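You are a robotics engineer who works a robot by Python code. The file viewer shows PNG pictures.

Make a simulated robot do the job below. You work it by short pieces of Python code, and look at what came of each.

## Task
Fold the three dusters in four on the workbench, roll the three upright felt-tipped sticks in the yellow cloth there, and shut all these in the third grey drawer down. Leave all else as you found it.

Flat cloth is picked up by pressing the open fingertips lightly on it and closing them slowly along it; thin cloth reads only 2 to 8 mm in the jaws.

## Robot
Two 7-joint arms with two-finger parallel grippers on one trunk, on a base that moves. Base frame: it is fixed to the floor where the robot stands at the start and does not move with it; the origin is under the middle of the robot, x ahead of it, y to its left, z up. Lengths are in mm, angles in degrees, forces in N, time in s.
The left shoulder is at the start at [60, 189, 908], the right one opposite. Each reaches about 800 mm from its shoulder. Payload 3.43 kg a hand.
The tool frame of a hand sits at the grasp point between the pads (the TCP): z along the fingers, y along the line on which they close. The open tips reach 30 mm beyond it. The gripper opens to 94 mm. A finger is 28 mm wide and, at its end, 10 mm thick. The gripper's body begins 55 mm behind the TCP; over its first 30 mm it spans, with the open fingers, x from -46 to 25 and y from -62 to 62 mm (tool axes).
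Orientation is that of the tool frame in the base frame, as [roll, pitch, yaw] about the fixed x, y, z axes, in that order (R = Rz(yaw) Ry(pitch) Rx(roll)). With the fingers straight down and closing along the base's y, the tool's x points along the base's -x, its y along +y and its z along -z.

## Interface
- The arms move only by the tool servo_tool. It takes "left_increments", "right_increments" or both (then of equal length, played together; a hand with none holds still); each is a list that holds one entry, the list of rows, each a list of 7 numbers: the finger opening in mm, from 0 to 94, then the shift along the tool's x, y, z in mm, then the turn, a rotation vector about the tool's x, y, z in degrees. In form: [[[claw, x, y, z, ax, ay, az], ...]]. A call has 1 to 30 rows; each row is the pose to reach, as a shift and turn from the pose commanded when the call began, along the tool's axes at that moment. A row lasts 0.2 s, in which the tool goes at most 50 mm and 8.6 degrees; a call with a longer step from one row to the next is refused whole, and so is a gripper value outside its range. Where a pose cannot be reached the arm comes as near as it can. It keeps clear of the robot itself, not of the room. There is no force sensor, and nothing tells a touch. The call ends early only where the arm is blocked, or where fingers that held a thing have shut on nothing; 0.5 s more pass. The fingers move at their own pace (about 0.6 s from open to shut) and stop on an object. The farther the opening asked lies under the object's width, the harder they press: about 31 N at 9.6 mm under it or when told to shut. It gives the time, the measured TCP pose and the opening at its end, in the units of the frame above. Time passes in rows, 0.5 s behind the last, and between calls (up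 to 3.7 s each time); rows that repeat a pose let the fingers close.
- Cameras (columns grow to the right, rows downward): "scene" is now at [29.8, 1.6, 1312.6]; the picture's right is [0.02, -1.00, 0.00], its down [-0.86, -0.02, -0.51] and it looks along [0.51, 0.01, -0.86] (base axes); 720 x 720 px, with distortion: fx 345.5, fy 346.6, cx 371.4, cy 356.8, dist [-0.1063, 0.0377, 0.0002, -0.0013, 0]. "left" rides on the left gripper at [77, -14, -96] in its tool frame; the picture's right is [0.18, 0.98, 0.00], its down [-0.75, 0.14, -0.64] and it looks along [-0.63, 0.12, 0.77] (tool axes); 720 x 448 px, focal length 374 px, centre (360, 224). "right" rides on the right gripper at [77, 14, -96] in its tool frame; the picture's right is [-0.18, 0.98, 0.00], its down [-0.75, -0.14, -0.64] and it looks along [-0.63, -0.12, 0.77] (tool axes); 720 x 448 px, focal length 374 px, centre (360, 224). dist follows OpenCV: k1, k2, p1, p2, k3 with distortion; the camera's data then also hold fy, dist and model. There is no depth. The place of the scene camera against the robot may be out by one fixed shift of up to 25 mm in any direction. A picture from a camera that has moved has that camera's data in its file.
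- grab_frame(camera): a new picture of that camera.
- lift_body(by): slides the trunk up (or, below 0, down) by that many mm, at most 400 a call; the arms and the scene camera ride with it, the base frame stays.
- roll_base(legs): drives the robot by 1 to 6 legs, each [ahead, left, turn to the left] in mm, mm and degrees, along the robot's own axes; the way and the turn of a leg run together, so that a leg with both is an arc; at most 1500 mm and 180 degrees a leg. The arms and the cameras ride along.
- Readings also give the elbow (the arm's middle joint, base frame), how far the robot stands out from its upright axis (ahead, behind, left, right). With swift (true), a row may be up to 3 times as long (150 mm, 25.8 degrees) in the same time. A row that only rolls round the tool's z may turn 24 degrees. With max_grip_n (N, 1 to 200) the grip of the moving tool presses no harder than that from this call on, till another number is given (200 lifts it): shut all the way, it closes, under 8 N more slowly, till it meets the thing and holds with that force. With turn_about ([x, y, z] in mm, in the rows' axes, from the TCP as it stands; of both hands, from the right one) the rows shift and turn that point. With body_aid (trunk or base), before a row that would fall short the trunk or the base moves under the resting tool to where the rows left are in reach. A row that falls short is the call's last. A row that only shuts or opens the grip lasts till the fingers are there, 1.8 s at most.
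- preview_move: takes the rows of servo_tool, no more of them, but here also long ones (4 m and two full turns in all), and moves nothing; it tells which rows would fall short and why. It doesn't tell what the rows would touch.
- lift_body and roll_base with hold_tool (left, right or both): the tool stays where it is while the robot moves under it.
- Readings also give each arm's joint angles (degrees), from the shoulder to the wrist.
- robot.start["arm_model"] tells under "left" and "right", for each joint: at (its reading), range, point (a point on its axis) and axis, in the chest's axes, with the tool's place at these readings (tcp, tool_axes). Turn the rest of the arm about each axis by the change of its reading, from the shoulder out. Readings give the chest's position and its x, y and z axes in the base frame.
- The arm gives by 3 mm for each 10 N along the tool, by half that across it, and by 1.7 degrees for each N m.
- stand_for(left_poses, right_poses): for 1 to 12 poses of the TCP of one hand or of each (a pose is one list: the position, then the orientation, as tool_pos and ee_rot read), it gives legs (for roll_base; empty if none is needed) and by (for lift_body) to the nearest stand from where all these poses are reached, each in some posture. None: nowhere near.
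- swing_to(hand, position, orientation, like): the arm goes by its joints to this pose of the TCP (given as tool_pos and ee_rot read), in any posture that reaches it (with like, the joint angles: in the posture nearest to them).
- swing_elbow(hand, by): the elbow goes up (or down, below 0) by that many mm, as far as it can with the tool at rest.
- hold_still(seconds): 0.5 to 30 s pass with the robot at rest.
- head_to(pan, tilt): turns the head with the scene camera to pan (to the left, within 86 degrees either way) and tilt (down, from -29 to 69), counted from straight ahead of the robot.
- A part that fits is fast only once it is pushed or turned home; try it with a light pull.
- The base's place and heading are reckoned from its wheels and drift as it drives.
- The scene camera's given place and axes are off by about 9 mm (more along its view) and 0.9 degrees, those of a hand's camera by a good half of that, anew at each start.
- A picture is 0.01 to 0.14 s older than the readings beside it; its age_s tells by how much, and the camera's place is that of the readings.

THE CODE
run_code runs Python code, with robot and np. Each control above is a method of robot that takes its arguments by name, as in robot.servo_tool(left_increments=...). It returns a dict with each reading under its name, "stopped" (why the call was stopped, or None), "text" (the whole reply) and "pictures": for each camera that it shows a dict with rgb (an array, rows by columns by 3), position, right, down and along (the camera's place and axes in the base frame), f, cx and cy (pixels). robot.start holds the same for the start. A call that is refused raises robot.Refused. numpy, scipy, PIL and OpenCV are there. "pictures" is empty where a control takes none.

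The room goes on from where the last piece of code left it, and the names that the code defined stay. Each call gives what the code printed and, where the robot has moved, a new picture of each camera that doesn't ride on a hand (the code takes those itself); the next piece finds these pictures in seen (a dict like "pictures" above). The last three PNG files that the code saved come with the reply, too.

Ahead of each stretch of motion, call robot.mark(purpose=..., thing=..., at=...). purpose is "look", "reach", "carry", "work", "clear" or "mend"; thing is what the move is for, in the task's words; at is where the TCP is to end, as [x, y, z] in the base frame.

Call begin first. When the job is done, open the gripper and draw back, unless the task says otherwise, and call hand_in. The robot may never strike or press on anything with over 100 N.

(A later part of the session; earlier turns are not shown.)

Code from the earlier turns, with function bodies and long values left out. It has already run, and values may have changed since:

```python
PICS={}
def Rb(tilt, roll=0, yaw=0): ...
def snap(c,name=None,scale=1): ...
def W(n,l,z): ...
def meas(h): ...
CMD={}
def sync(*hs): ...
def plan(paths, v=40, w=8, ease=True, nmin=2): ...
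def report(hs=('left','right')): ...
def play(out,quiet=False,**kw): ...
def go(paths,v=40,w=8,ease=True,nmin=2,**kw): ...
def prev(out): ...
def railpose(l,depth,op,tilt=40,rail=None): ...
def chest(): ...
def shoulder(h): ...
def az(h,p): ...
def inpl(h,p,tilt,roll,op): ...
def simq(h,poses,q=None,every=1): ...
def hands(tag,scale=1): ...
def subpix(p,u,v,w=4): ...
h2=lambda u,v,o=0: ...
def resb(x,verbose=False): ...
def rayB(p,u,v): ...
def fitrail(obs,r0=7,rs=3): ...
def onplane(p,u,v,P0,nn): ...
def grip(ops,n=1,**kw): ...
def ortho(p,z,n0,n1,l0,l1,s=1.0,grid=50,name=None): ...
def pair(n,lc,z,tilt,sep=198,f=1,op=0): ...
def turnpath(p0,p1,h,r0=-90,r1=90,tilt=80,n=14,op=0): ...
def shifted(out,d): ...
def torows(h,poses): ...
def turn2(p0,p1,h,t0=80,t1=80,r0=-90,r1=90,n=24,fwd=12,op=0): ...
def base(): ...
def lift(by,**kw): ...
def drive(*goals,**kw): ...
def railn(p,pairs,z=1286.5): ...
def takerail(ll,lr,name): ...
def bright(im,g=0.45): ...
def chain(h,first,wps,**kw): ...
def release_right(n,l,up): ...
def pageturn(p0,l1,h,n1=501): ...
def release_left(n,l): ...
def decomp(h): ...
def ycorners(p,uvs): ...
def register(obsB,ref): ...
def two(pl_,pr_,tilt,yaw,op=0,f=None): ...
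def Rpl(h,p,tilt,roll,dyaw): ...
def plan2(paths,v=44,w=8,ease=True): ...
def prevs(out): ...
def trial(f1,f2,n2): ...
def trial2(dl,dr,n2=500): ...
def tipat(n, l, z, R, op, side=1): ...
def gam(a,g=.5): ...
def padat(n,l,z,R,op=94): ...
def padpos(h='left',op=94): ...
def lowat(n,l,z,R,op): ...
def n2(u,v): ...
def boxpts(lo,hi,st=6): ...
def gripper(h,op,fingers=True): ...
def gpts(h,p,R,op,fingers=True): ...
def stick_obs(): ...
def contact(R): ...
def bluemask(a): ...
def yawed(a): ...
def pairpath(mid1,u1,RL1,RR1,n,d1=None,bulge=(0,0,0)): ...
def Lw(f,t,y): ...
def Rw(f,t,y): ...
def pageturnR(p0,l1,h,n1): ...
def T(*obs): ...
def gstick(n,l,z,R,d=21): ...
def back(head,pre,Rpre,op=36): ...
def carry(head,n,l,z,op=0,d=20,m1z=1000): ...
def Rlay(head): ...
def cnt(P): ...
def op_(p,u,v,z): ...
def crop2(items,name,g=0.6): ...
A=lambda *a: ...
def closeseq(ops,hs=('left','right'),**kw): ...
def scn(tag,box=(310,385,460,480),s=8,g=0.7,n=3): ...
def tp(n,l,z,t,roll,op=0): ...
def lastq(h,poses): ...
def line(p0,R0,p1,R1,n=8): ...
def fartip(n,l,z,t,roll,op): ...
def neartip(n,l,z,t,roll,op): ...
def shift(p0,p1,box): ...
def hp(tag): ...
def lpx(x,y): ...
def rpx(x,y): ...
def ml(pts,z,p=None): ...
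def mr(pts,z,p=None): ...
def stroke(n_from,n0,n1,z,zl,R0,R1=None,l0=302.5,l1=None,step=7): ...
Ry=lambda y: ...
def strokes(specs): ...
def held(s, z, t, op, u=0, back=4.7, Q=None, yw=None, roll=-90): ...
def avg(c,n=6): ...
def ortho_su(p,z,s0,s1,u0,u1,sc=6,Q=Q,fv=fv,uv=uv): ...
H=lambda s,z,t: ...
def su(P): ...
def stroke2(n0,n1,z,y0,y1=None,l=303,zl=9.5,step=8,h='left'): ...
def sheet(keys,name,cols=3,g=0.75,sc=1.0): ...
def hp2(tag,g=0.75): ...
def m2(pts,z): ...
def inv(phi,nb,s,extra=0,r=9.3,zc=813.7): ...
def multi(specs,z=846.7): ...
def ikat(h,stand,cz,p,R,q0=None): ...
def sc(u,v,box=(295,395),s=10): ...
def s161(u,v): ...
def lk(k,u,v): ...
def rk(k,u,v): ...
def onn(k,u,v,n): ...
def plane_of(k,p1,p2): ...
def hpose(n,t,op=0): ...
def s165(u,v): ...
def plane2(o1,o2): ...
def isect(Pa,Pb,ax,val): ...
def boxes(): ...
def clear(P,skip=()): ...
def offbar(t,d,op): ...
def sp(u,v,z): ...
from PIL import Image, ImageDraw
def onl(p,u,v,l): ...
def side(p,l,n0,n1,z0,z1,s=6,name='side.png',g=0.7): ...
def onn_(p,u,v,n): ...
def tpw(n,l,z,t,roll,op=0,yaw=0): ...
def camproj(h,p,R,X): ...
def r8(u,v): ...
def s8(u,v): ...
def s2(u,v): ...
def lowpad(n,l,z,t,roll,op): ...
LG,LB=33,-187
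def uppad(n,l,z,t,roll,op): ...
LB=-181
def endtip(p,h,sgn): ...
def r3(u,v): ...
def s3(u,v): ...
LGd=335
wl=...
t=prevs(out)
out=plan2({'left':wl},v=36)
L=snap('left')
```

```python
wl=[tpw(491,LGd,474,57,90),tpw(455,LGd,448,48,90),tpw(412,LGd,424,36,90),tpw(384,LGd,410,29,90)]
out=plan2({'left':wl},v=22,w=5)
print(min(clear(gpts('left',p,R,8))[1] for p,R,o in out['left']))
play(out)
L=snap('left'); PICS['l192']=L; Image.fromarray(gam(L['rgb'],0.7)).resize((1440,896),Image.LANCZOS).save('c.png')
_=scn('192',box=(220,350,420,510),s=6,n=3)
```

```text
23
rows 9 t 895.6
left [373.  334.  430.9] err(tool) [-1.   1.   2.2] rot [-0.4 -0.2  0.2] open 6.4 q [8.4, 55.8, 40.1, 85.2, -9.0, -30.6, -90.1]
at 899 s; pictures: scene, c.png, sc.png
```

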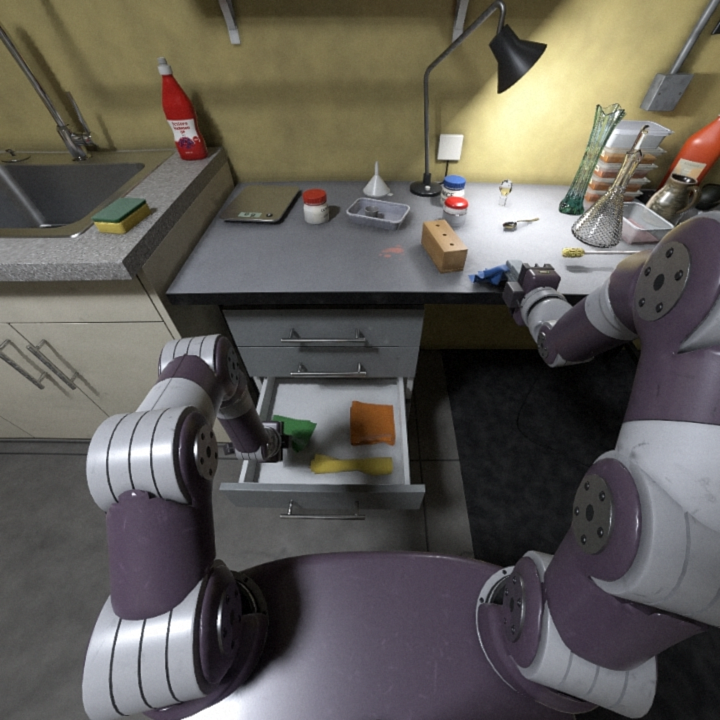

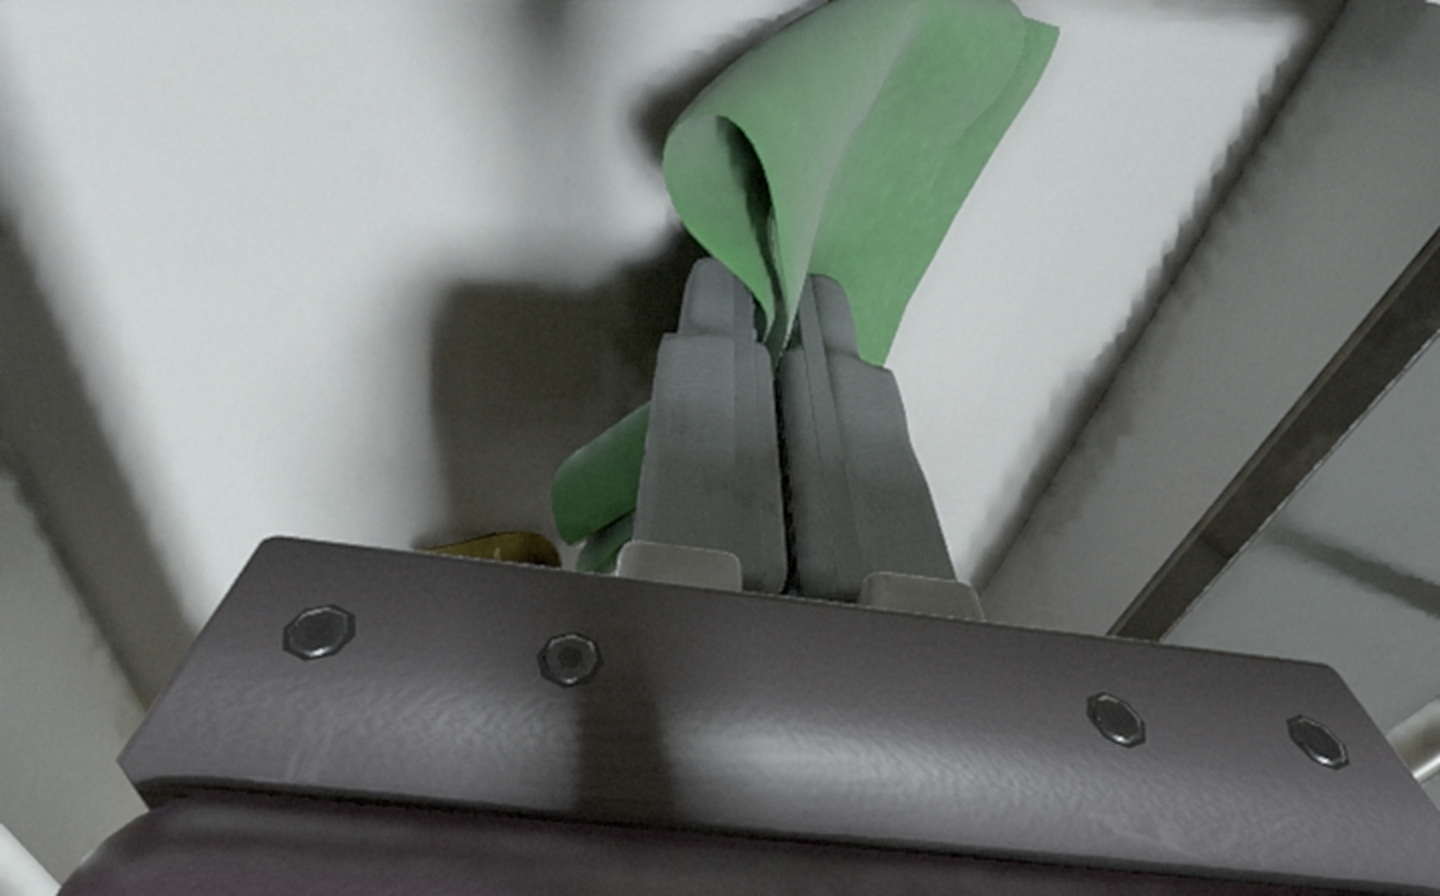

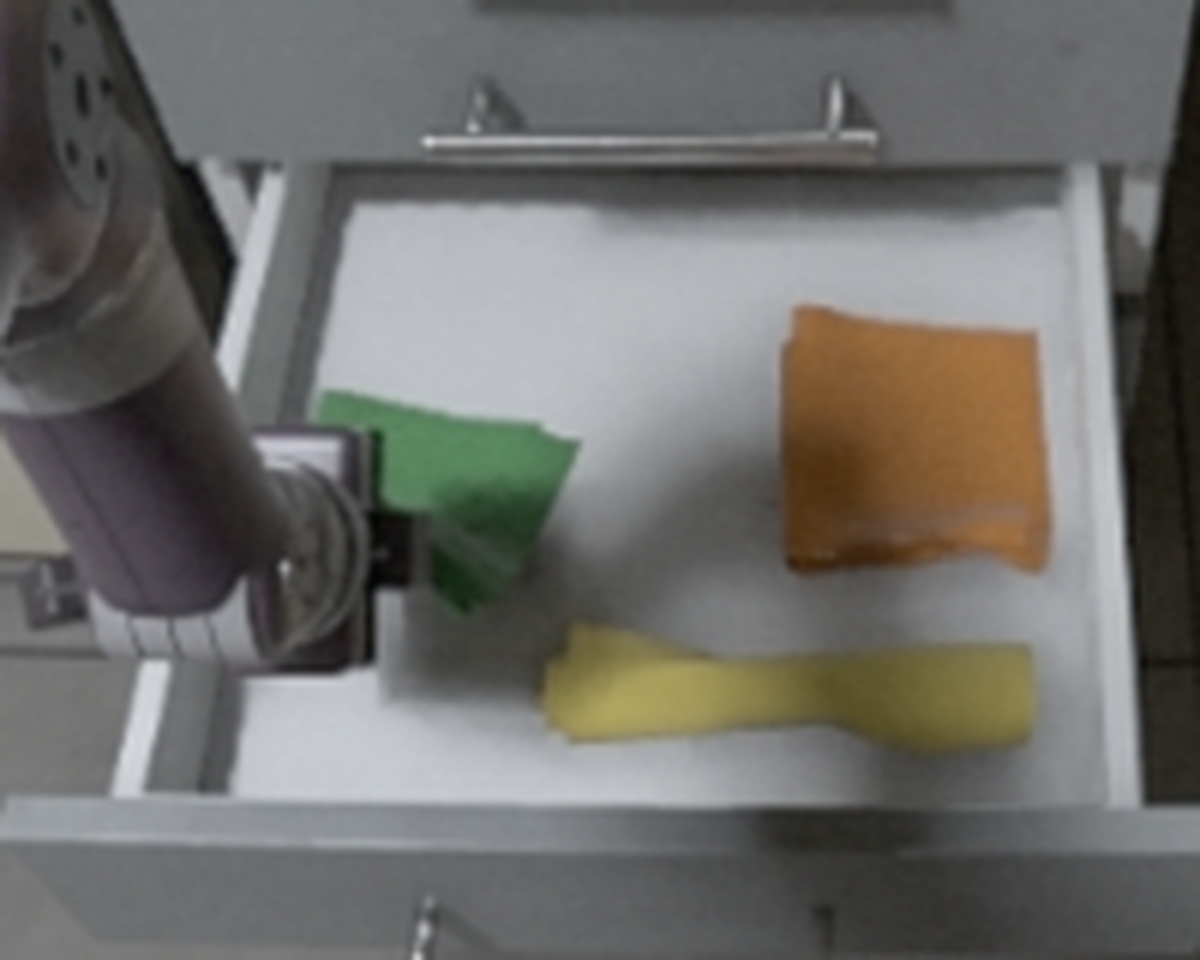

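```python
s=PICS['s192']
def s4(u,v): return ('s192',220+u/6-.42,350+v/6-.42)
print('far',[np.round(op_(s,*s4(u,v)[1:],367)).tolist() for u,v in ((323,392),(540,425),(580,440),(520,570))], np.round(op_(L,1058/2,28/2,366)))
print('near-right top',T(('l192',580/2,568/2),s4(470,613)))
for l in (275,285,295): print(l,'low corner',onl(L,555/2,500/2,l),onl(L,570/2,540/2,l))
print('loop',[onl(L,665/2,160/2,l).tolist() for l in (370,378,386)])
```

```text
far [[491.0, 388.0, 367.0], [472.0, 277.0, 367.0], [464.0, 257.0, 367.0], [395.0, 278.0, 367.0]] [491. 383. 366.]
near-right top (array([350.1, 287.6, 416.2]), np.float64(0.9))
275 low corner [357.  275.  384.8] [356.  275.  398.3]
285 low corner [353.5 285.  394.1] [352.5 285.  406.6]
295 low corner [349.9 295.  403.4] [349.  295.  414.9]
loop [[360.2, 370.0, 413.4], [349.7, 378.0, 433.2], [339.2, 386.0, 453.1]]
at 899 s; pictures: none, as the robot has not moved
```

```python
wl=[tpw(364,331,398,22,90),tpw(361,331,387,21,90),tpw(366,338,376,21,90)]
out=plan2({'left':wl},v=13,w=5)
print([clear(gpts('left',p,R,8),skip=('floor',)) for p,R,o in out['left']])
rows=[tp(367,338,377,21,90,18.),tp(367,338,379,21,90,32.),tp(364,338,383,20,90,42.),tp(356,338,395,17,90,44.),tp(351,338,418,15,90,46.),tp(351,338,455,17,90,48.),tp(354,342,490,22,90,50.),tp(358,346,515,27,90,50.)]
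print([clear(gpts('left',p,R,o),skip=('floor',)) for p,R,o in rows])
_=simq('left',out['left']+rows,every=2)
```

```text
[('fwall', 28), ('fwall', 24), ('fwall', 18), ('fwall', 11), ('fwall', 10), ('fwall', 12)]
[('fwall', 13), ('fwall', 14), ('fwall', 14), ('panel', 21), ('panel', 30), ('fwall', 52), ('lwall', 64), ('lwall', 77)]
left 0 [366. 334. 431.] [  8  55  40  86  -8 -28 -90] 0.0
left 2 [353. 331. 420.] [  8  57  38  85  -8 -22 -90] 0.0
left 4 [354. 335. 403.] [  8  60  38  82  -9 -21 -90] 0.0
left 6 [357. 338. 401.] [  9  61  37  81  -9 -20 -90] 0.0
left 8 [355. 338. 407.] [  9  60  37  82  -9 -19 -90] 0.0
left 10 [344. 338. 443.] [  8  53  35  89 -11 -12 -88] 0.0
left 12 [344. 342. 514.] [ 10  39  37 100 -12 -19 -88] 0.0
left 13 [346. 346. 538.] [ 11  34  39 104 -13 -24 -89] 0.0
at 899 s; pictures: none, as the robot has not moved
```

```python
play(out)
robot.mark(purpose='clear',thing='the green duster',at=W(346,346,538).tolist())
play({'left':rows})
L=snap('left'); PICS['l193']=L; Image.fromarray(gam(L['rgb'],0.7)).resize((1440,896),Image.LANCZOS).save('c.png')
_=scn('193',box=(220,350,420,510),s=6,n=3)
```

```text
rows 6 t 905.2
left [358.3 337.  398.9] err(tool) [-1.   1.3  1.6] rot [-0.3 -0.3  0.1] open 6.4 q [8.7, 61.3, 37.5, 81.0, -9.8, -21.2, -89.4]
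rows 8 t 907.8
left [347.8 345.7 536.6] err(tool) [-0.3  1.2  2. ] rot [-0.3 -0.2  0.2] open 51.2 q [11.2, 33.3, 40.2, 103.4, -13.6, -24.4, -88.2]
at 912 s; pictures: scene, c.png, sc.png
```

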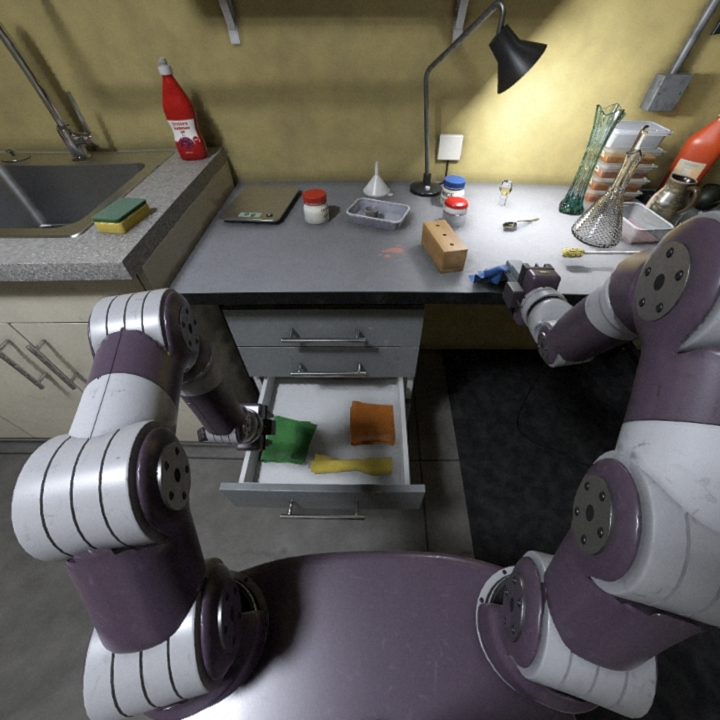

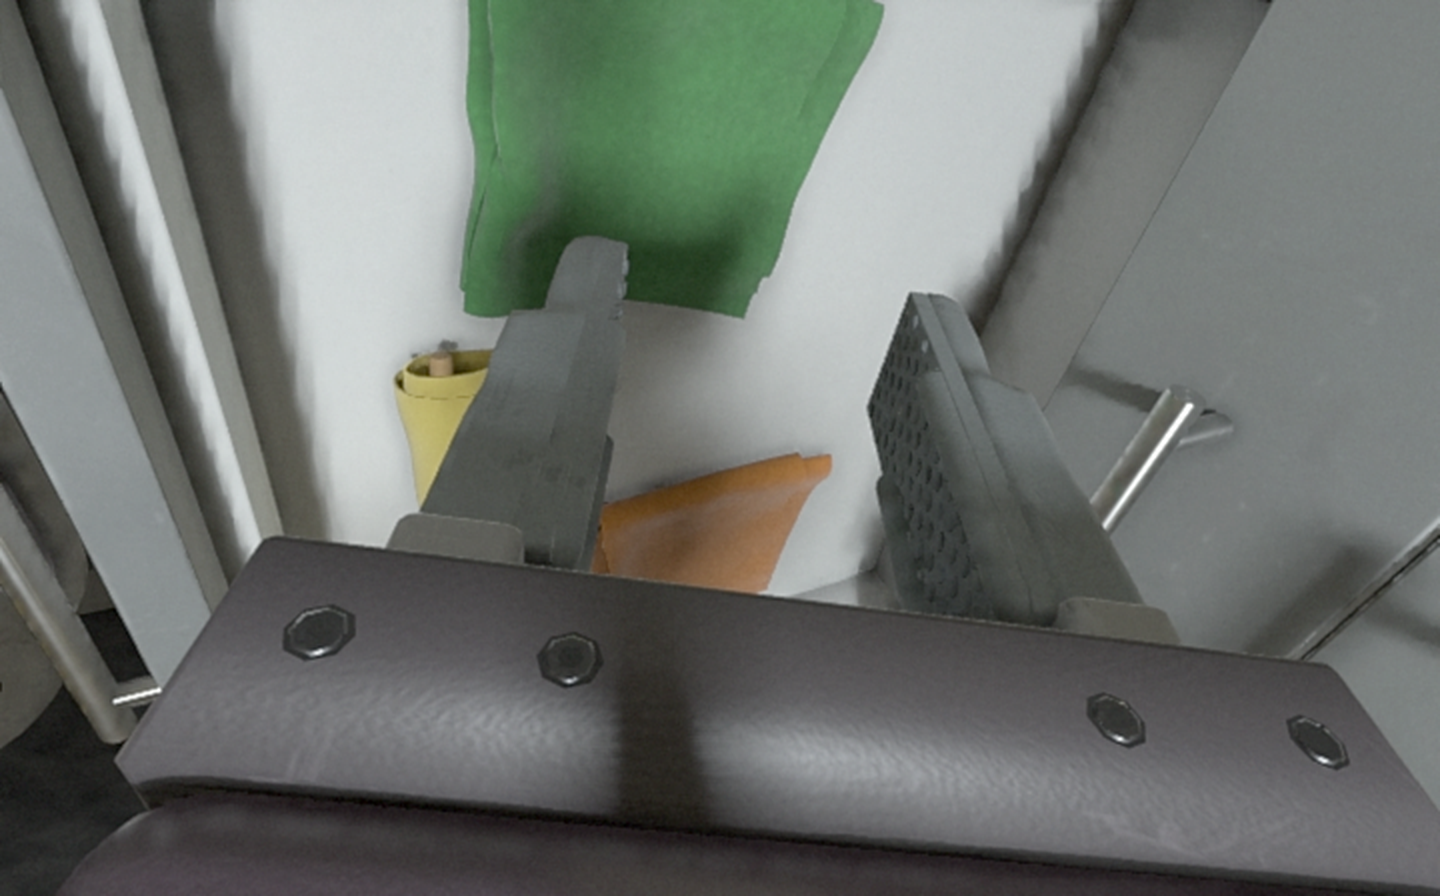

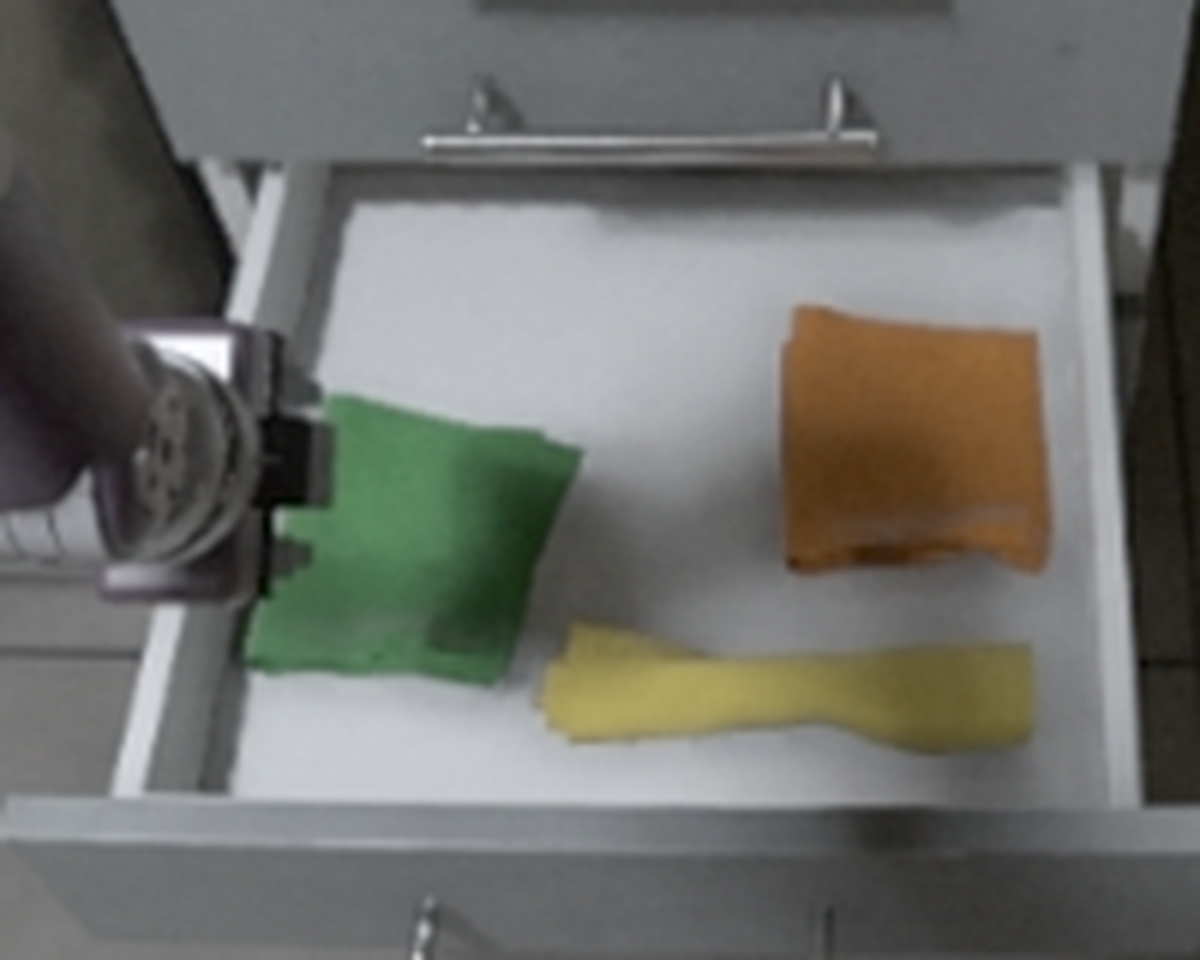

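```python
for p,R in (((345,400,570),Rb(40,90,0)),((335,400,590),Rb(42,90,-10)),((330,405,600),Rb(36,90,-5))):
    print(p,[camproj('left',A(*p),R,X).tolist() for X in ((520,295,366),(520,155,366),(370,295,366),(370,155,366),(490,223,495))])
LBd=223
wr=[(388,-176,852,65,-90,0,0),(352,-100,780,52,-90,0,0),(378,90,665,45,-90,0,0),tpw(428,LBd,560,44,-90),tpw(468,LBd,512,53,-90)]
wl=[(345,360,550,30,90,-2,60),(342,375,565,34,90,-4,72),(338,390,580,38,90,-7,84),(335,400,590,42,90,-10,94),(335,400,590,42,90,-10,94)]
out=plan2({'right':wr,'left':wl},v=34)
_=simq('right',out['right'],every=3)
print([clear(gpts('right',p,R,8))[1] for p,R,o in out['right']])
print([round(float(np.min(np.linalg.norm(gpts('right',*a)[:,None]-gpts('left',*b)[None],axis=2)))) for a,b in zip(out['right'],out['left'])])
print(prevs(out))
q=_[-1][0]
rest=[tp(490,LBd,492,58,-90),tp(455,LBd,446,48,-90),tp(412,LBd,422,36,-90),tp(384,LBd,400,29,-90),tp(388,LBd,376,29,-90)]
_=simq('right',rest,q=q)
```

```text
(345, 400, 570) [[345.0, 135.0], [328.0, 232.0], [204.0, 165.0], [215.0, 277.0], [391.0, 269.0]]
(335, 400, 590) [[347.0, 92.0], [344.0, 190.0], [216.0, 140.0], [244.0, 243.0], [405.0, 219.0]]
(330, 405, 600) [[365.0, 113.0], [353.0, 207.0], [236.0, 143.0], [250.0, 246.0], [407.0, 238.0]]
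right 0 [ 463. -180.  870.] [ 17  14  15 121 -22 -50 -78] 0.0
right 3 [ 383. -174.  849.] [ 20   2  12 134 -32 -34 -71] 0.0
right 6 [ 352. -104.  783.] [  4   2  16 138  -5 -28 -87] 0.0
right 9 [358. -26. 732.] [-14  12  18 133  20 -32 -98] 0.0
right 12 [372.  58. 684.] [ -29   26   17  123   40  -33 -103] 0.0
right 15 [387. 150. 635.] [ -40   42   12  109   57  -32 -112] 0.0
right 18 [407. 222. 583.] [ -46   59    6   92   74  -31 -124] 0.0
right 21 [447. 223. 527.] [ -44   72    7   78   62  -39 -115] 0.0
[51, 67, 91, 104, 112, 121, 127, 126, 127, 128, 131, 128, 111, 101, 97, 95, 96, 98, 81, 59, 39, 30]
[447, 449, 450, 450, 437, 413, 390, 368, 344, 319, 293, 265, 238, 212, 184, 152, 120, 95, 83, 82, 82, 82]
every row is in reach
right 0 [467. 223. 505.] [ -43   80    6   70   59  -43 -114] 0.0
right 1 [435. 223. 463.] [ -44   82    6   71   65  -35 -117] 0.0
right 2 [396. 223. 443.] [ -45   81    4   75   75  -25 -125] 0.0
right 3 [371. 223. 422.] [ -45   83    2   76   85  -20 -133] 0.0
right 4 [375. 223. 398.] [ -45   88    0   72   87  -20 -135] 0.0
at 917 s; pictures: scene
```

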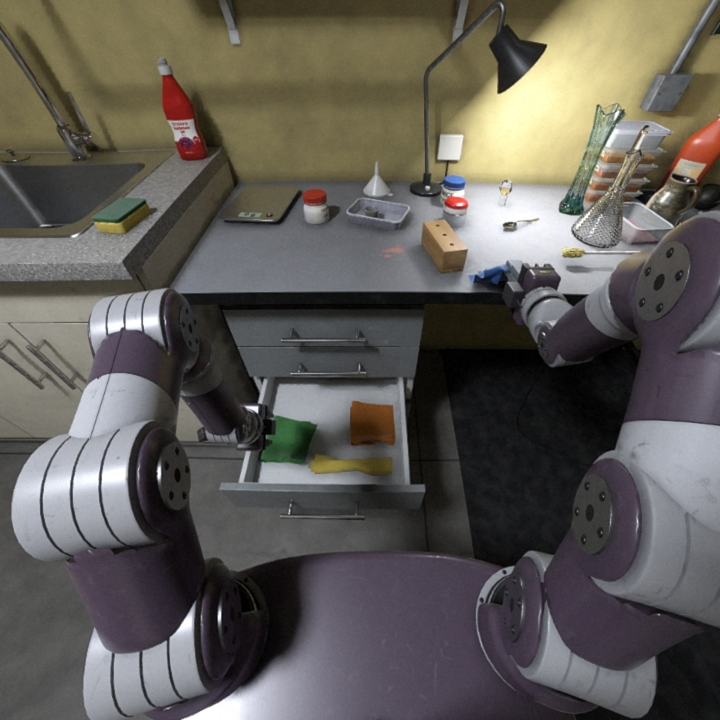

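```python
robot.mark(purpose='carry',thing='the blue duster',at=W(375,LBd,399).tolist())
wl=[(344,362,553,28,90,-1,60),(339,378,570,29,90,-2,72),(334,394,588,30,90,-3,84),(330,405,600,31,90,-4,94),(330,405,600,31,90,-4,94)]
out=plan2({'right':wr,'left':wl},v=34)
t=prevs(out); print(t)
if t=='every row is in reach':
    play(out)
    L,Rr=hp2('194'); side(L,LBd+30,380,580,340,540,s=4)
```

```text
every row is in reach
rows 22 t 923.2
right [446.4 222.  526.4] err(tool) [1.  0.7 0.2] rot [-0.2  0.2  0. ] open 5.6 q [-44.0, 70.2, 10.7, 76.5, 62.6, -39.2, -115.4]
left [330.9 405.1 597.8] err(tool) [ 0.1 -0.4  2.3] rot [-0.4 -0.3 -0.3] open 93.6 q [25.2, 25.2, 34.2, 112.9, -38.0, -25.1, -80.4]
at 925 s; pictures: scene, c.png, side.png
```

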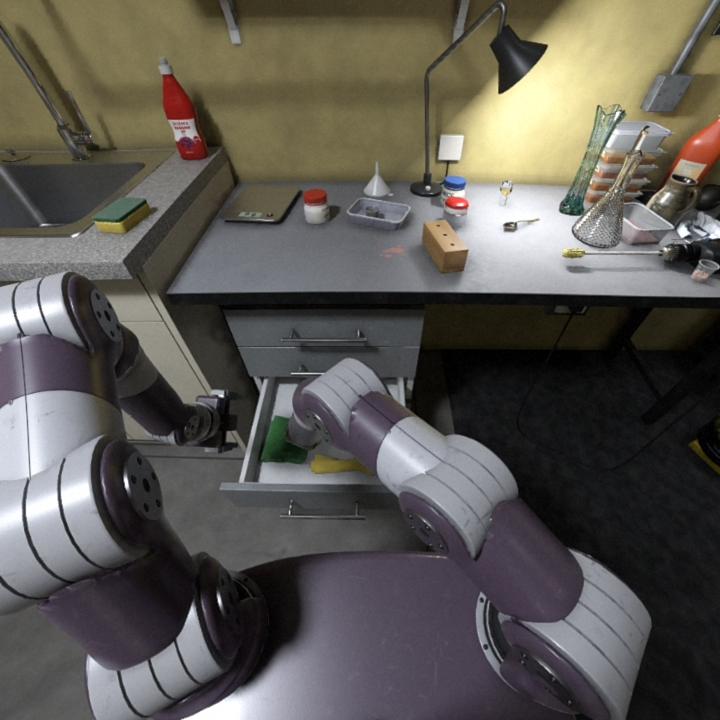

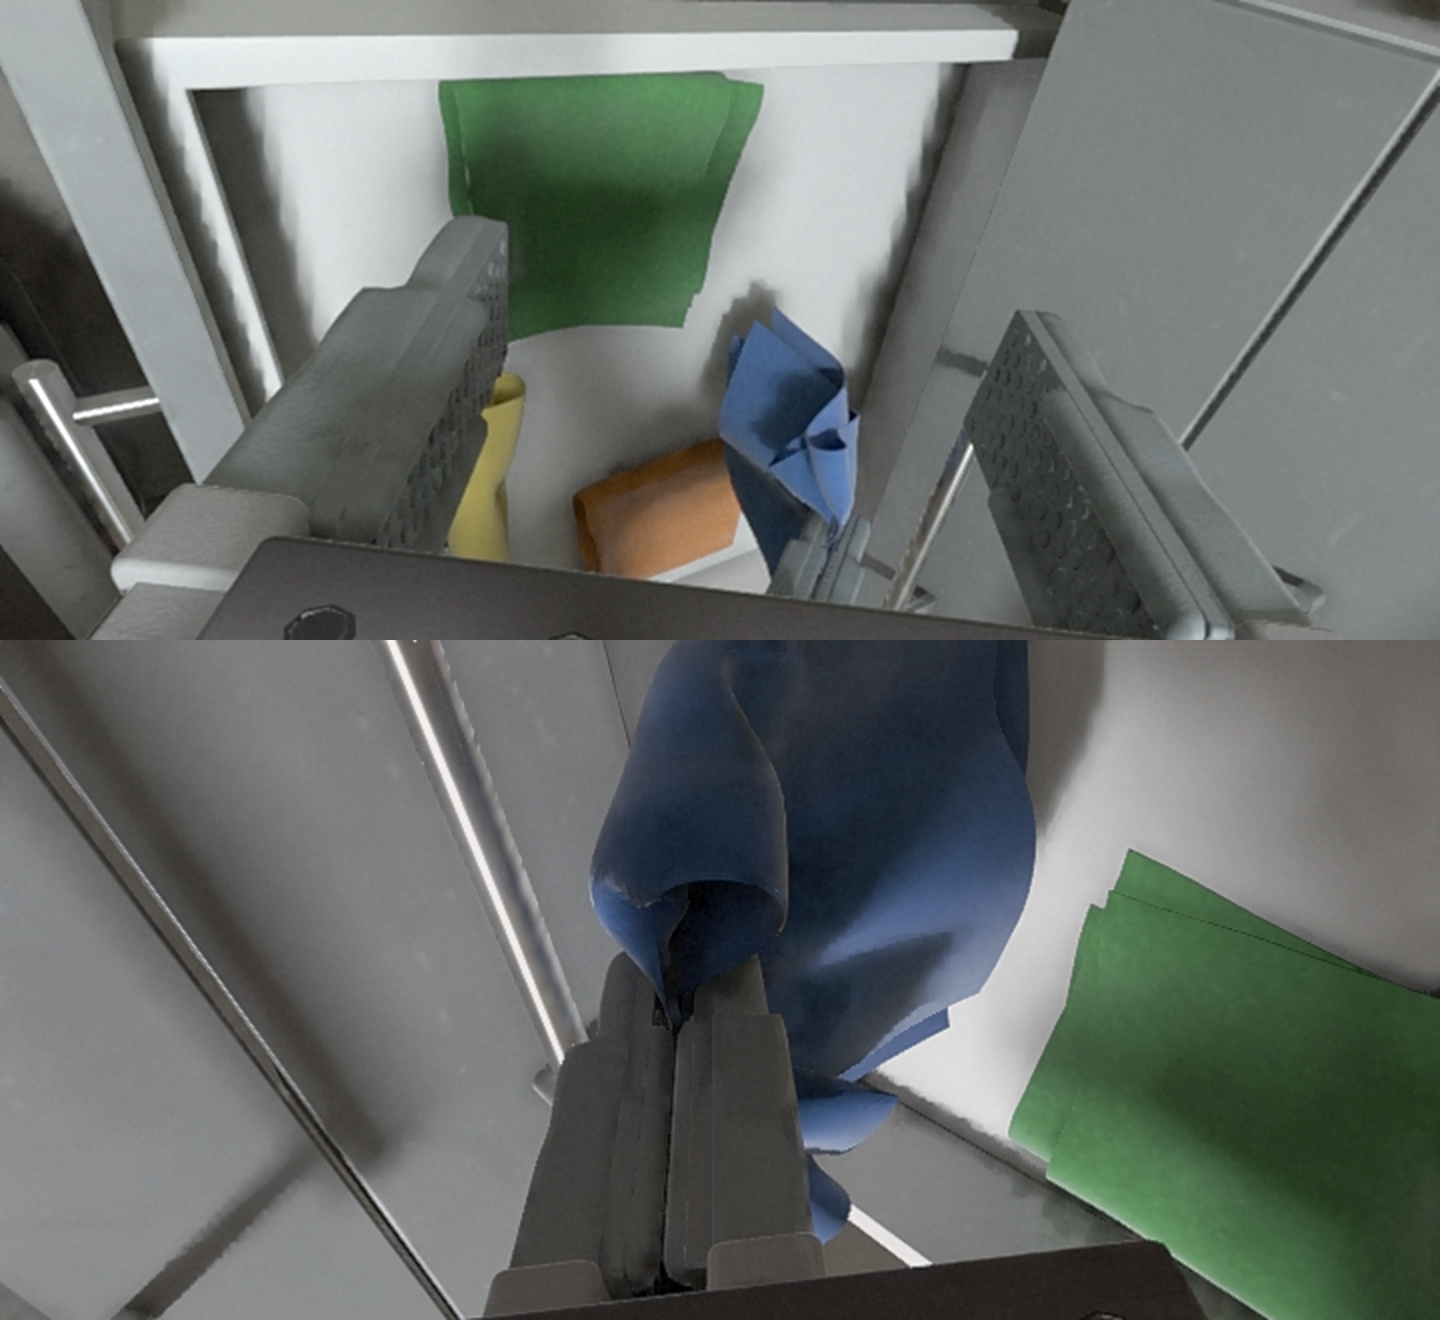

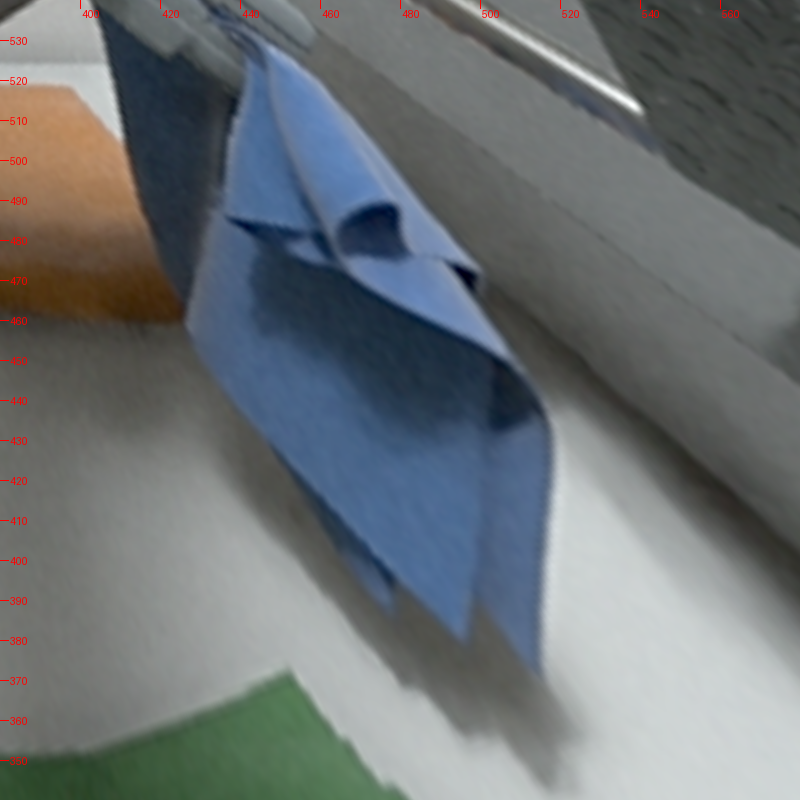

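```python
for a in ((776,308),(755,321),(735,335)):
    print(a,[ (np.round(T(lk('l194',*a),rk('r194',*b))[0]).tolist(),float(T(lk('l194',*a),rk('r194',*b))[1])) for b in ((978,992),(949,1027),(945,1008))])
print('bulge',T(lk('l194',720,430),rk('r194',1035,850)))
print('near-left low corner',T(lk('l194',770,466),rk('r194',898,1099)))
```

```text
(776, 308) [([481.0, 282.0, 409.0], 3.3), ([478.0, 288.0, 420.0], 1.0), ([482.0, 285.0, 416.0], 1.6)]
(755, 321) [([473.0, 277.0, 412.0], 1.5), ([470.0, 283.0, 422.0], 5.5), ([474.0, 280.0, 419.0], 6.1)]
(735, 335) [([465.0, 272.0, 416.0], 6.0), ([462.0, 278.0, 426.0], 9.7), ([465.0, 274.0, 422.0], 10.4)]
bulge (array([450.3, 221.8, 426.3]), np.float64(0.4))
near-left low corner (array([439.5, 250.5, 484.1]), np.float64(0.4))
at 925 s; pictures: none, as the robot has not moved
```

```python
wr=[tpw(490,LBd,489,60,-90),tpw(510,LBd,471,66,-90),tpw(503,LBd,452,63,-90),tpw(470,LBd,431,52,-90),tpw(432,LBd,412,40,-90)]
out=plan2({'right':wr},v=20,w=5)
print([clear(gpts('right',p,R,8)) for p,R,o in out['right']])
t=prevs(out); print(t)
if t=='every row is in reach' and min(clear(gpts('right',p,R,8))[1] for p,R,o in out['right'])>=14:
    play(out)
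    L,Rr=hp2('195')
```

```text
[('h2', 26), ('h2', 20), ('h2', 23), ('h2', 23), ('h2', 41), ('upper', 53), ('floor', 59), ('floor', 52), ('floor', 45), ('floor', 40), ('floor', 37)]
every row is in reach
rows 11 t 932.5
right [414.4 222.6 431. ] err(tool) [0.4 0.6 0.1] rot [ 0.   0.  -0.1] open 5.2 q [-44.0, 82.6, 7.6, 68.4, 71.6, -28.3, -122.6]
at 934 s; pictures: scene, c.png
```

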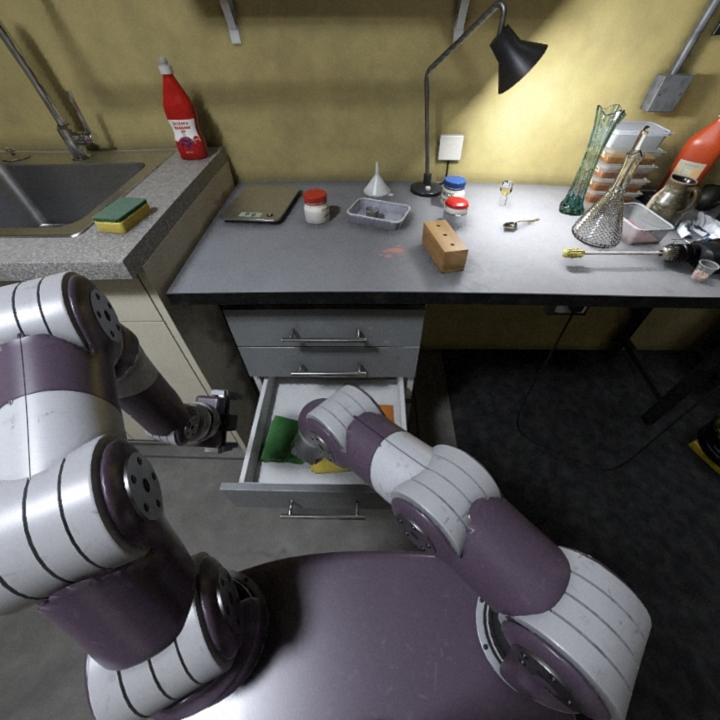

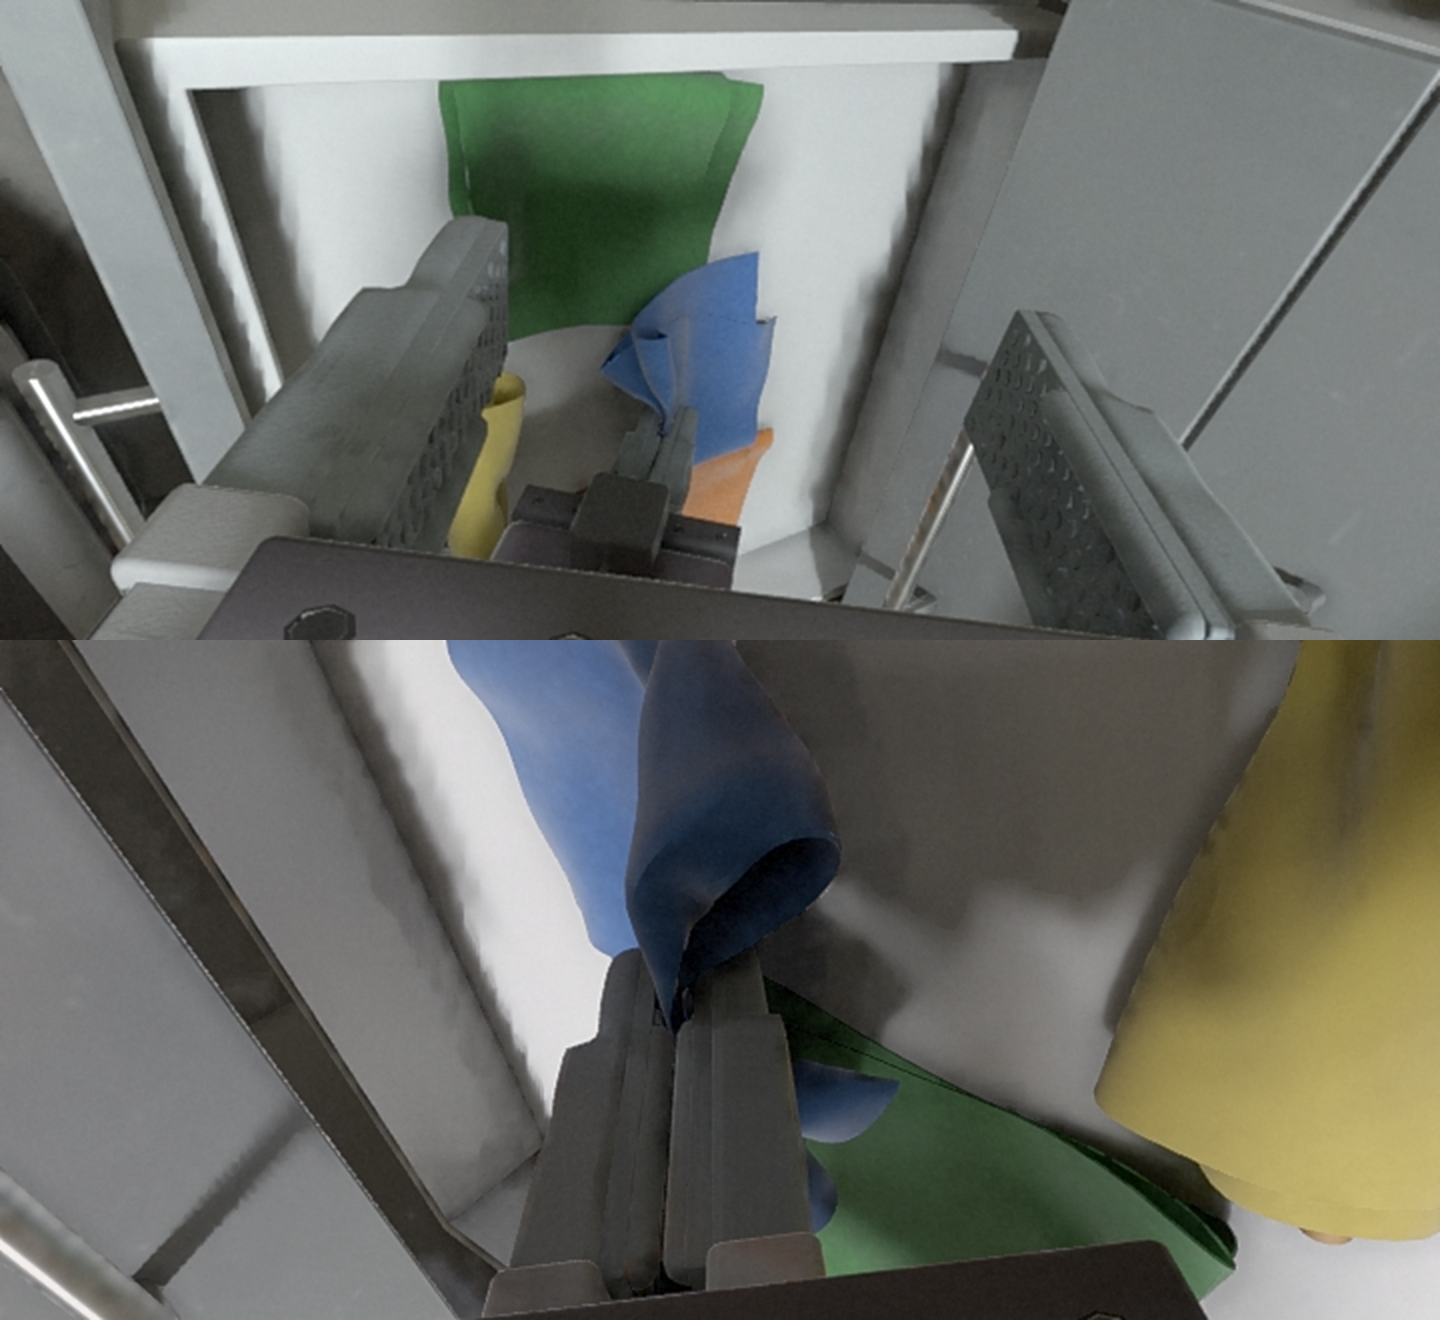

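```python
print('far',[np.round(op_(L,u/2,v/2,367)).tolist() for u,v in ((757,253),(776,317),(762,380),(755,440),(700,270))])
print('far R',[np.round(op_(Rr,u/2,(v-640)/2,367)).tolist() for u,v in ((448,645),(510,760),(595,945))])
print('near-left low corner',T(lk('l195',602,368),rk('r195',899,1082)))
crop2([(L,(285,110,405,250),7)],'c2.png',g=0.6)
```

```text
far [[499.0, 288.0, 367.0], [522.0, 241.0, 367.0], [521.0, 193.0, 367.0], [525.0, 138.0, 367.0], [463.0, 284.0, 367.0]]
far R [[545.0, 168.0, 367.0], [535.0, 198.0, 367.0], [524.0, 256.0, 367.0]]
near-left low corner (array([399.4, 249.4, 387.4]), np.float64(1.4))
at 934 s; pictures: c2.png
```

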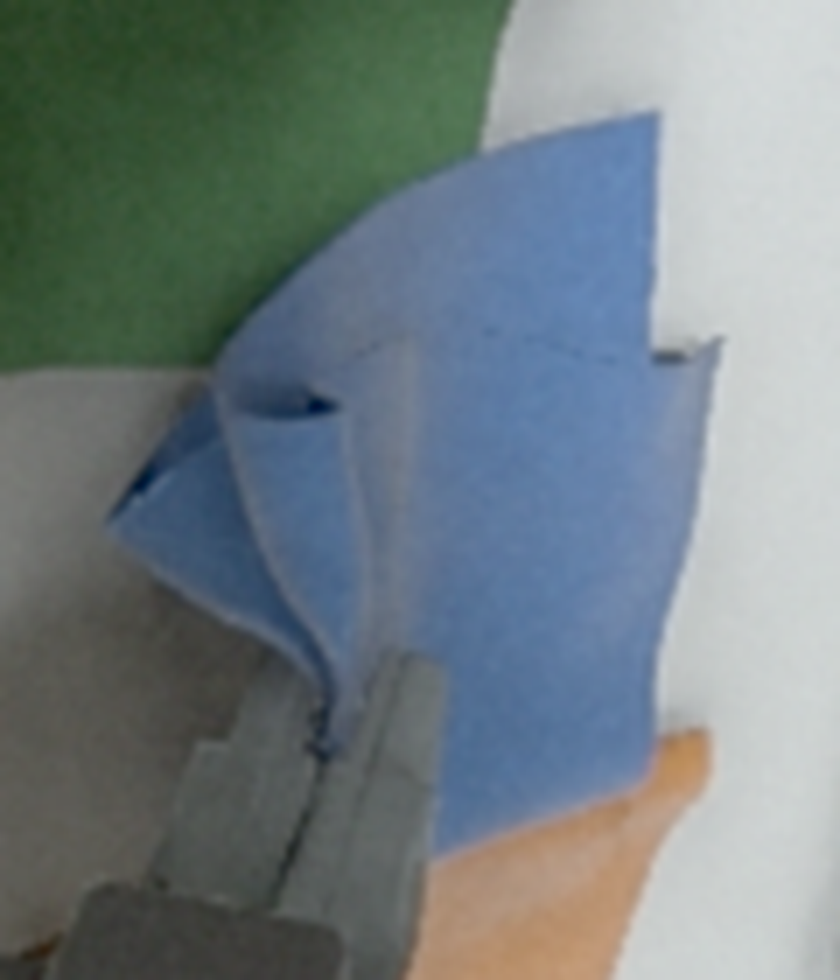

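```python
wr=[tpw(399,229,404,33,-90),tpw(398,228,392,32,-90),tpw(405,218,377,32,-90)]
out=plan2({'right':wr},v=13,w=5)
rows=[tp(406,218,379,32,-90,18.),tp(406,218,382,32,-90,30.),tp(403,218,387,31,-90,38.),tp(393,218,399,28,-90,42.),tp(385,218,420,27,-90,44.),tp(382,210,455,27,-90,50.),tp(380,185,490,28,-90,54.),tp(378,150,515,30,-90,57.),tp(376,110,535,31,-90,57.),tp(375,85,545,32,-90,57.)]
print([clear(gpts('right',p,R,o),skip=('floor',)) for p,R,o in out['right']+rows])
t=prevs({'right':out['right']+rows}); print(t)
if t=='every row is in reach':
    play(out)
    robot.mark(purpose='clear',thing='the blue duster',at=W(361,85,568).tolist())
    play({'right':rows})
    L,Rr=hp2('196'); _=scn('196',box=(220,350,420,510),s=6,n=3)
```

```text
[('fwall', 49), ('fwall', 42), ('fwall', 36), ('fwall', 32), ('fwall', 27), ('fwall', 27), ('fwall', 29), ('fwall', 30), ('fwall', 31), ('fwall', 32), ('fwall', 35), ('panel', 41), ('panel', 57), ('panel', 82), ('panel', 95), ('h2', 100), ('rwall', 102)]
every row is in reach
rows 7 t 940.9
right [390.7 217.5 398.5] err(tool) [0.5 0.2 0. ] rot [-0.1  0.2  0.1] open 5.2 q [-43.6, 86.4, 5.0, 68.1, 81.1, -22.0, -130.9]
rows 10 t 943.9
right [361.   84.5 566.9] err(tool) [ 0.5 -0.2 -0.2] rot [-0.1  0.2  0.1] open 57.2 q [-30.9, 38.5, 26.8, 104.8, 42.8, -24.1, -102.8]
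at 944 s; pictures: scene, c.png, sc.png
```

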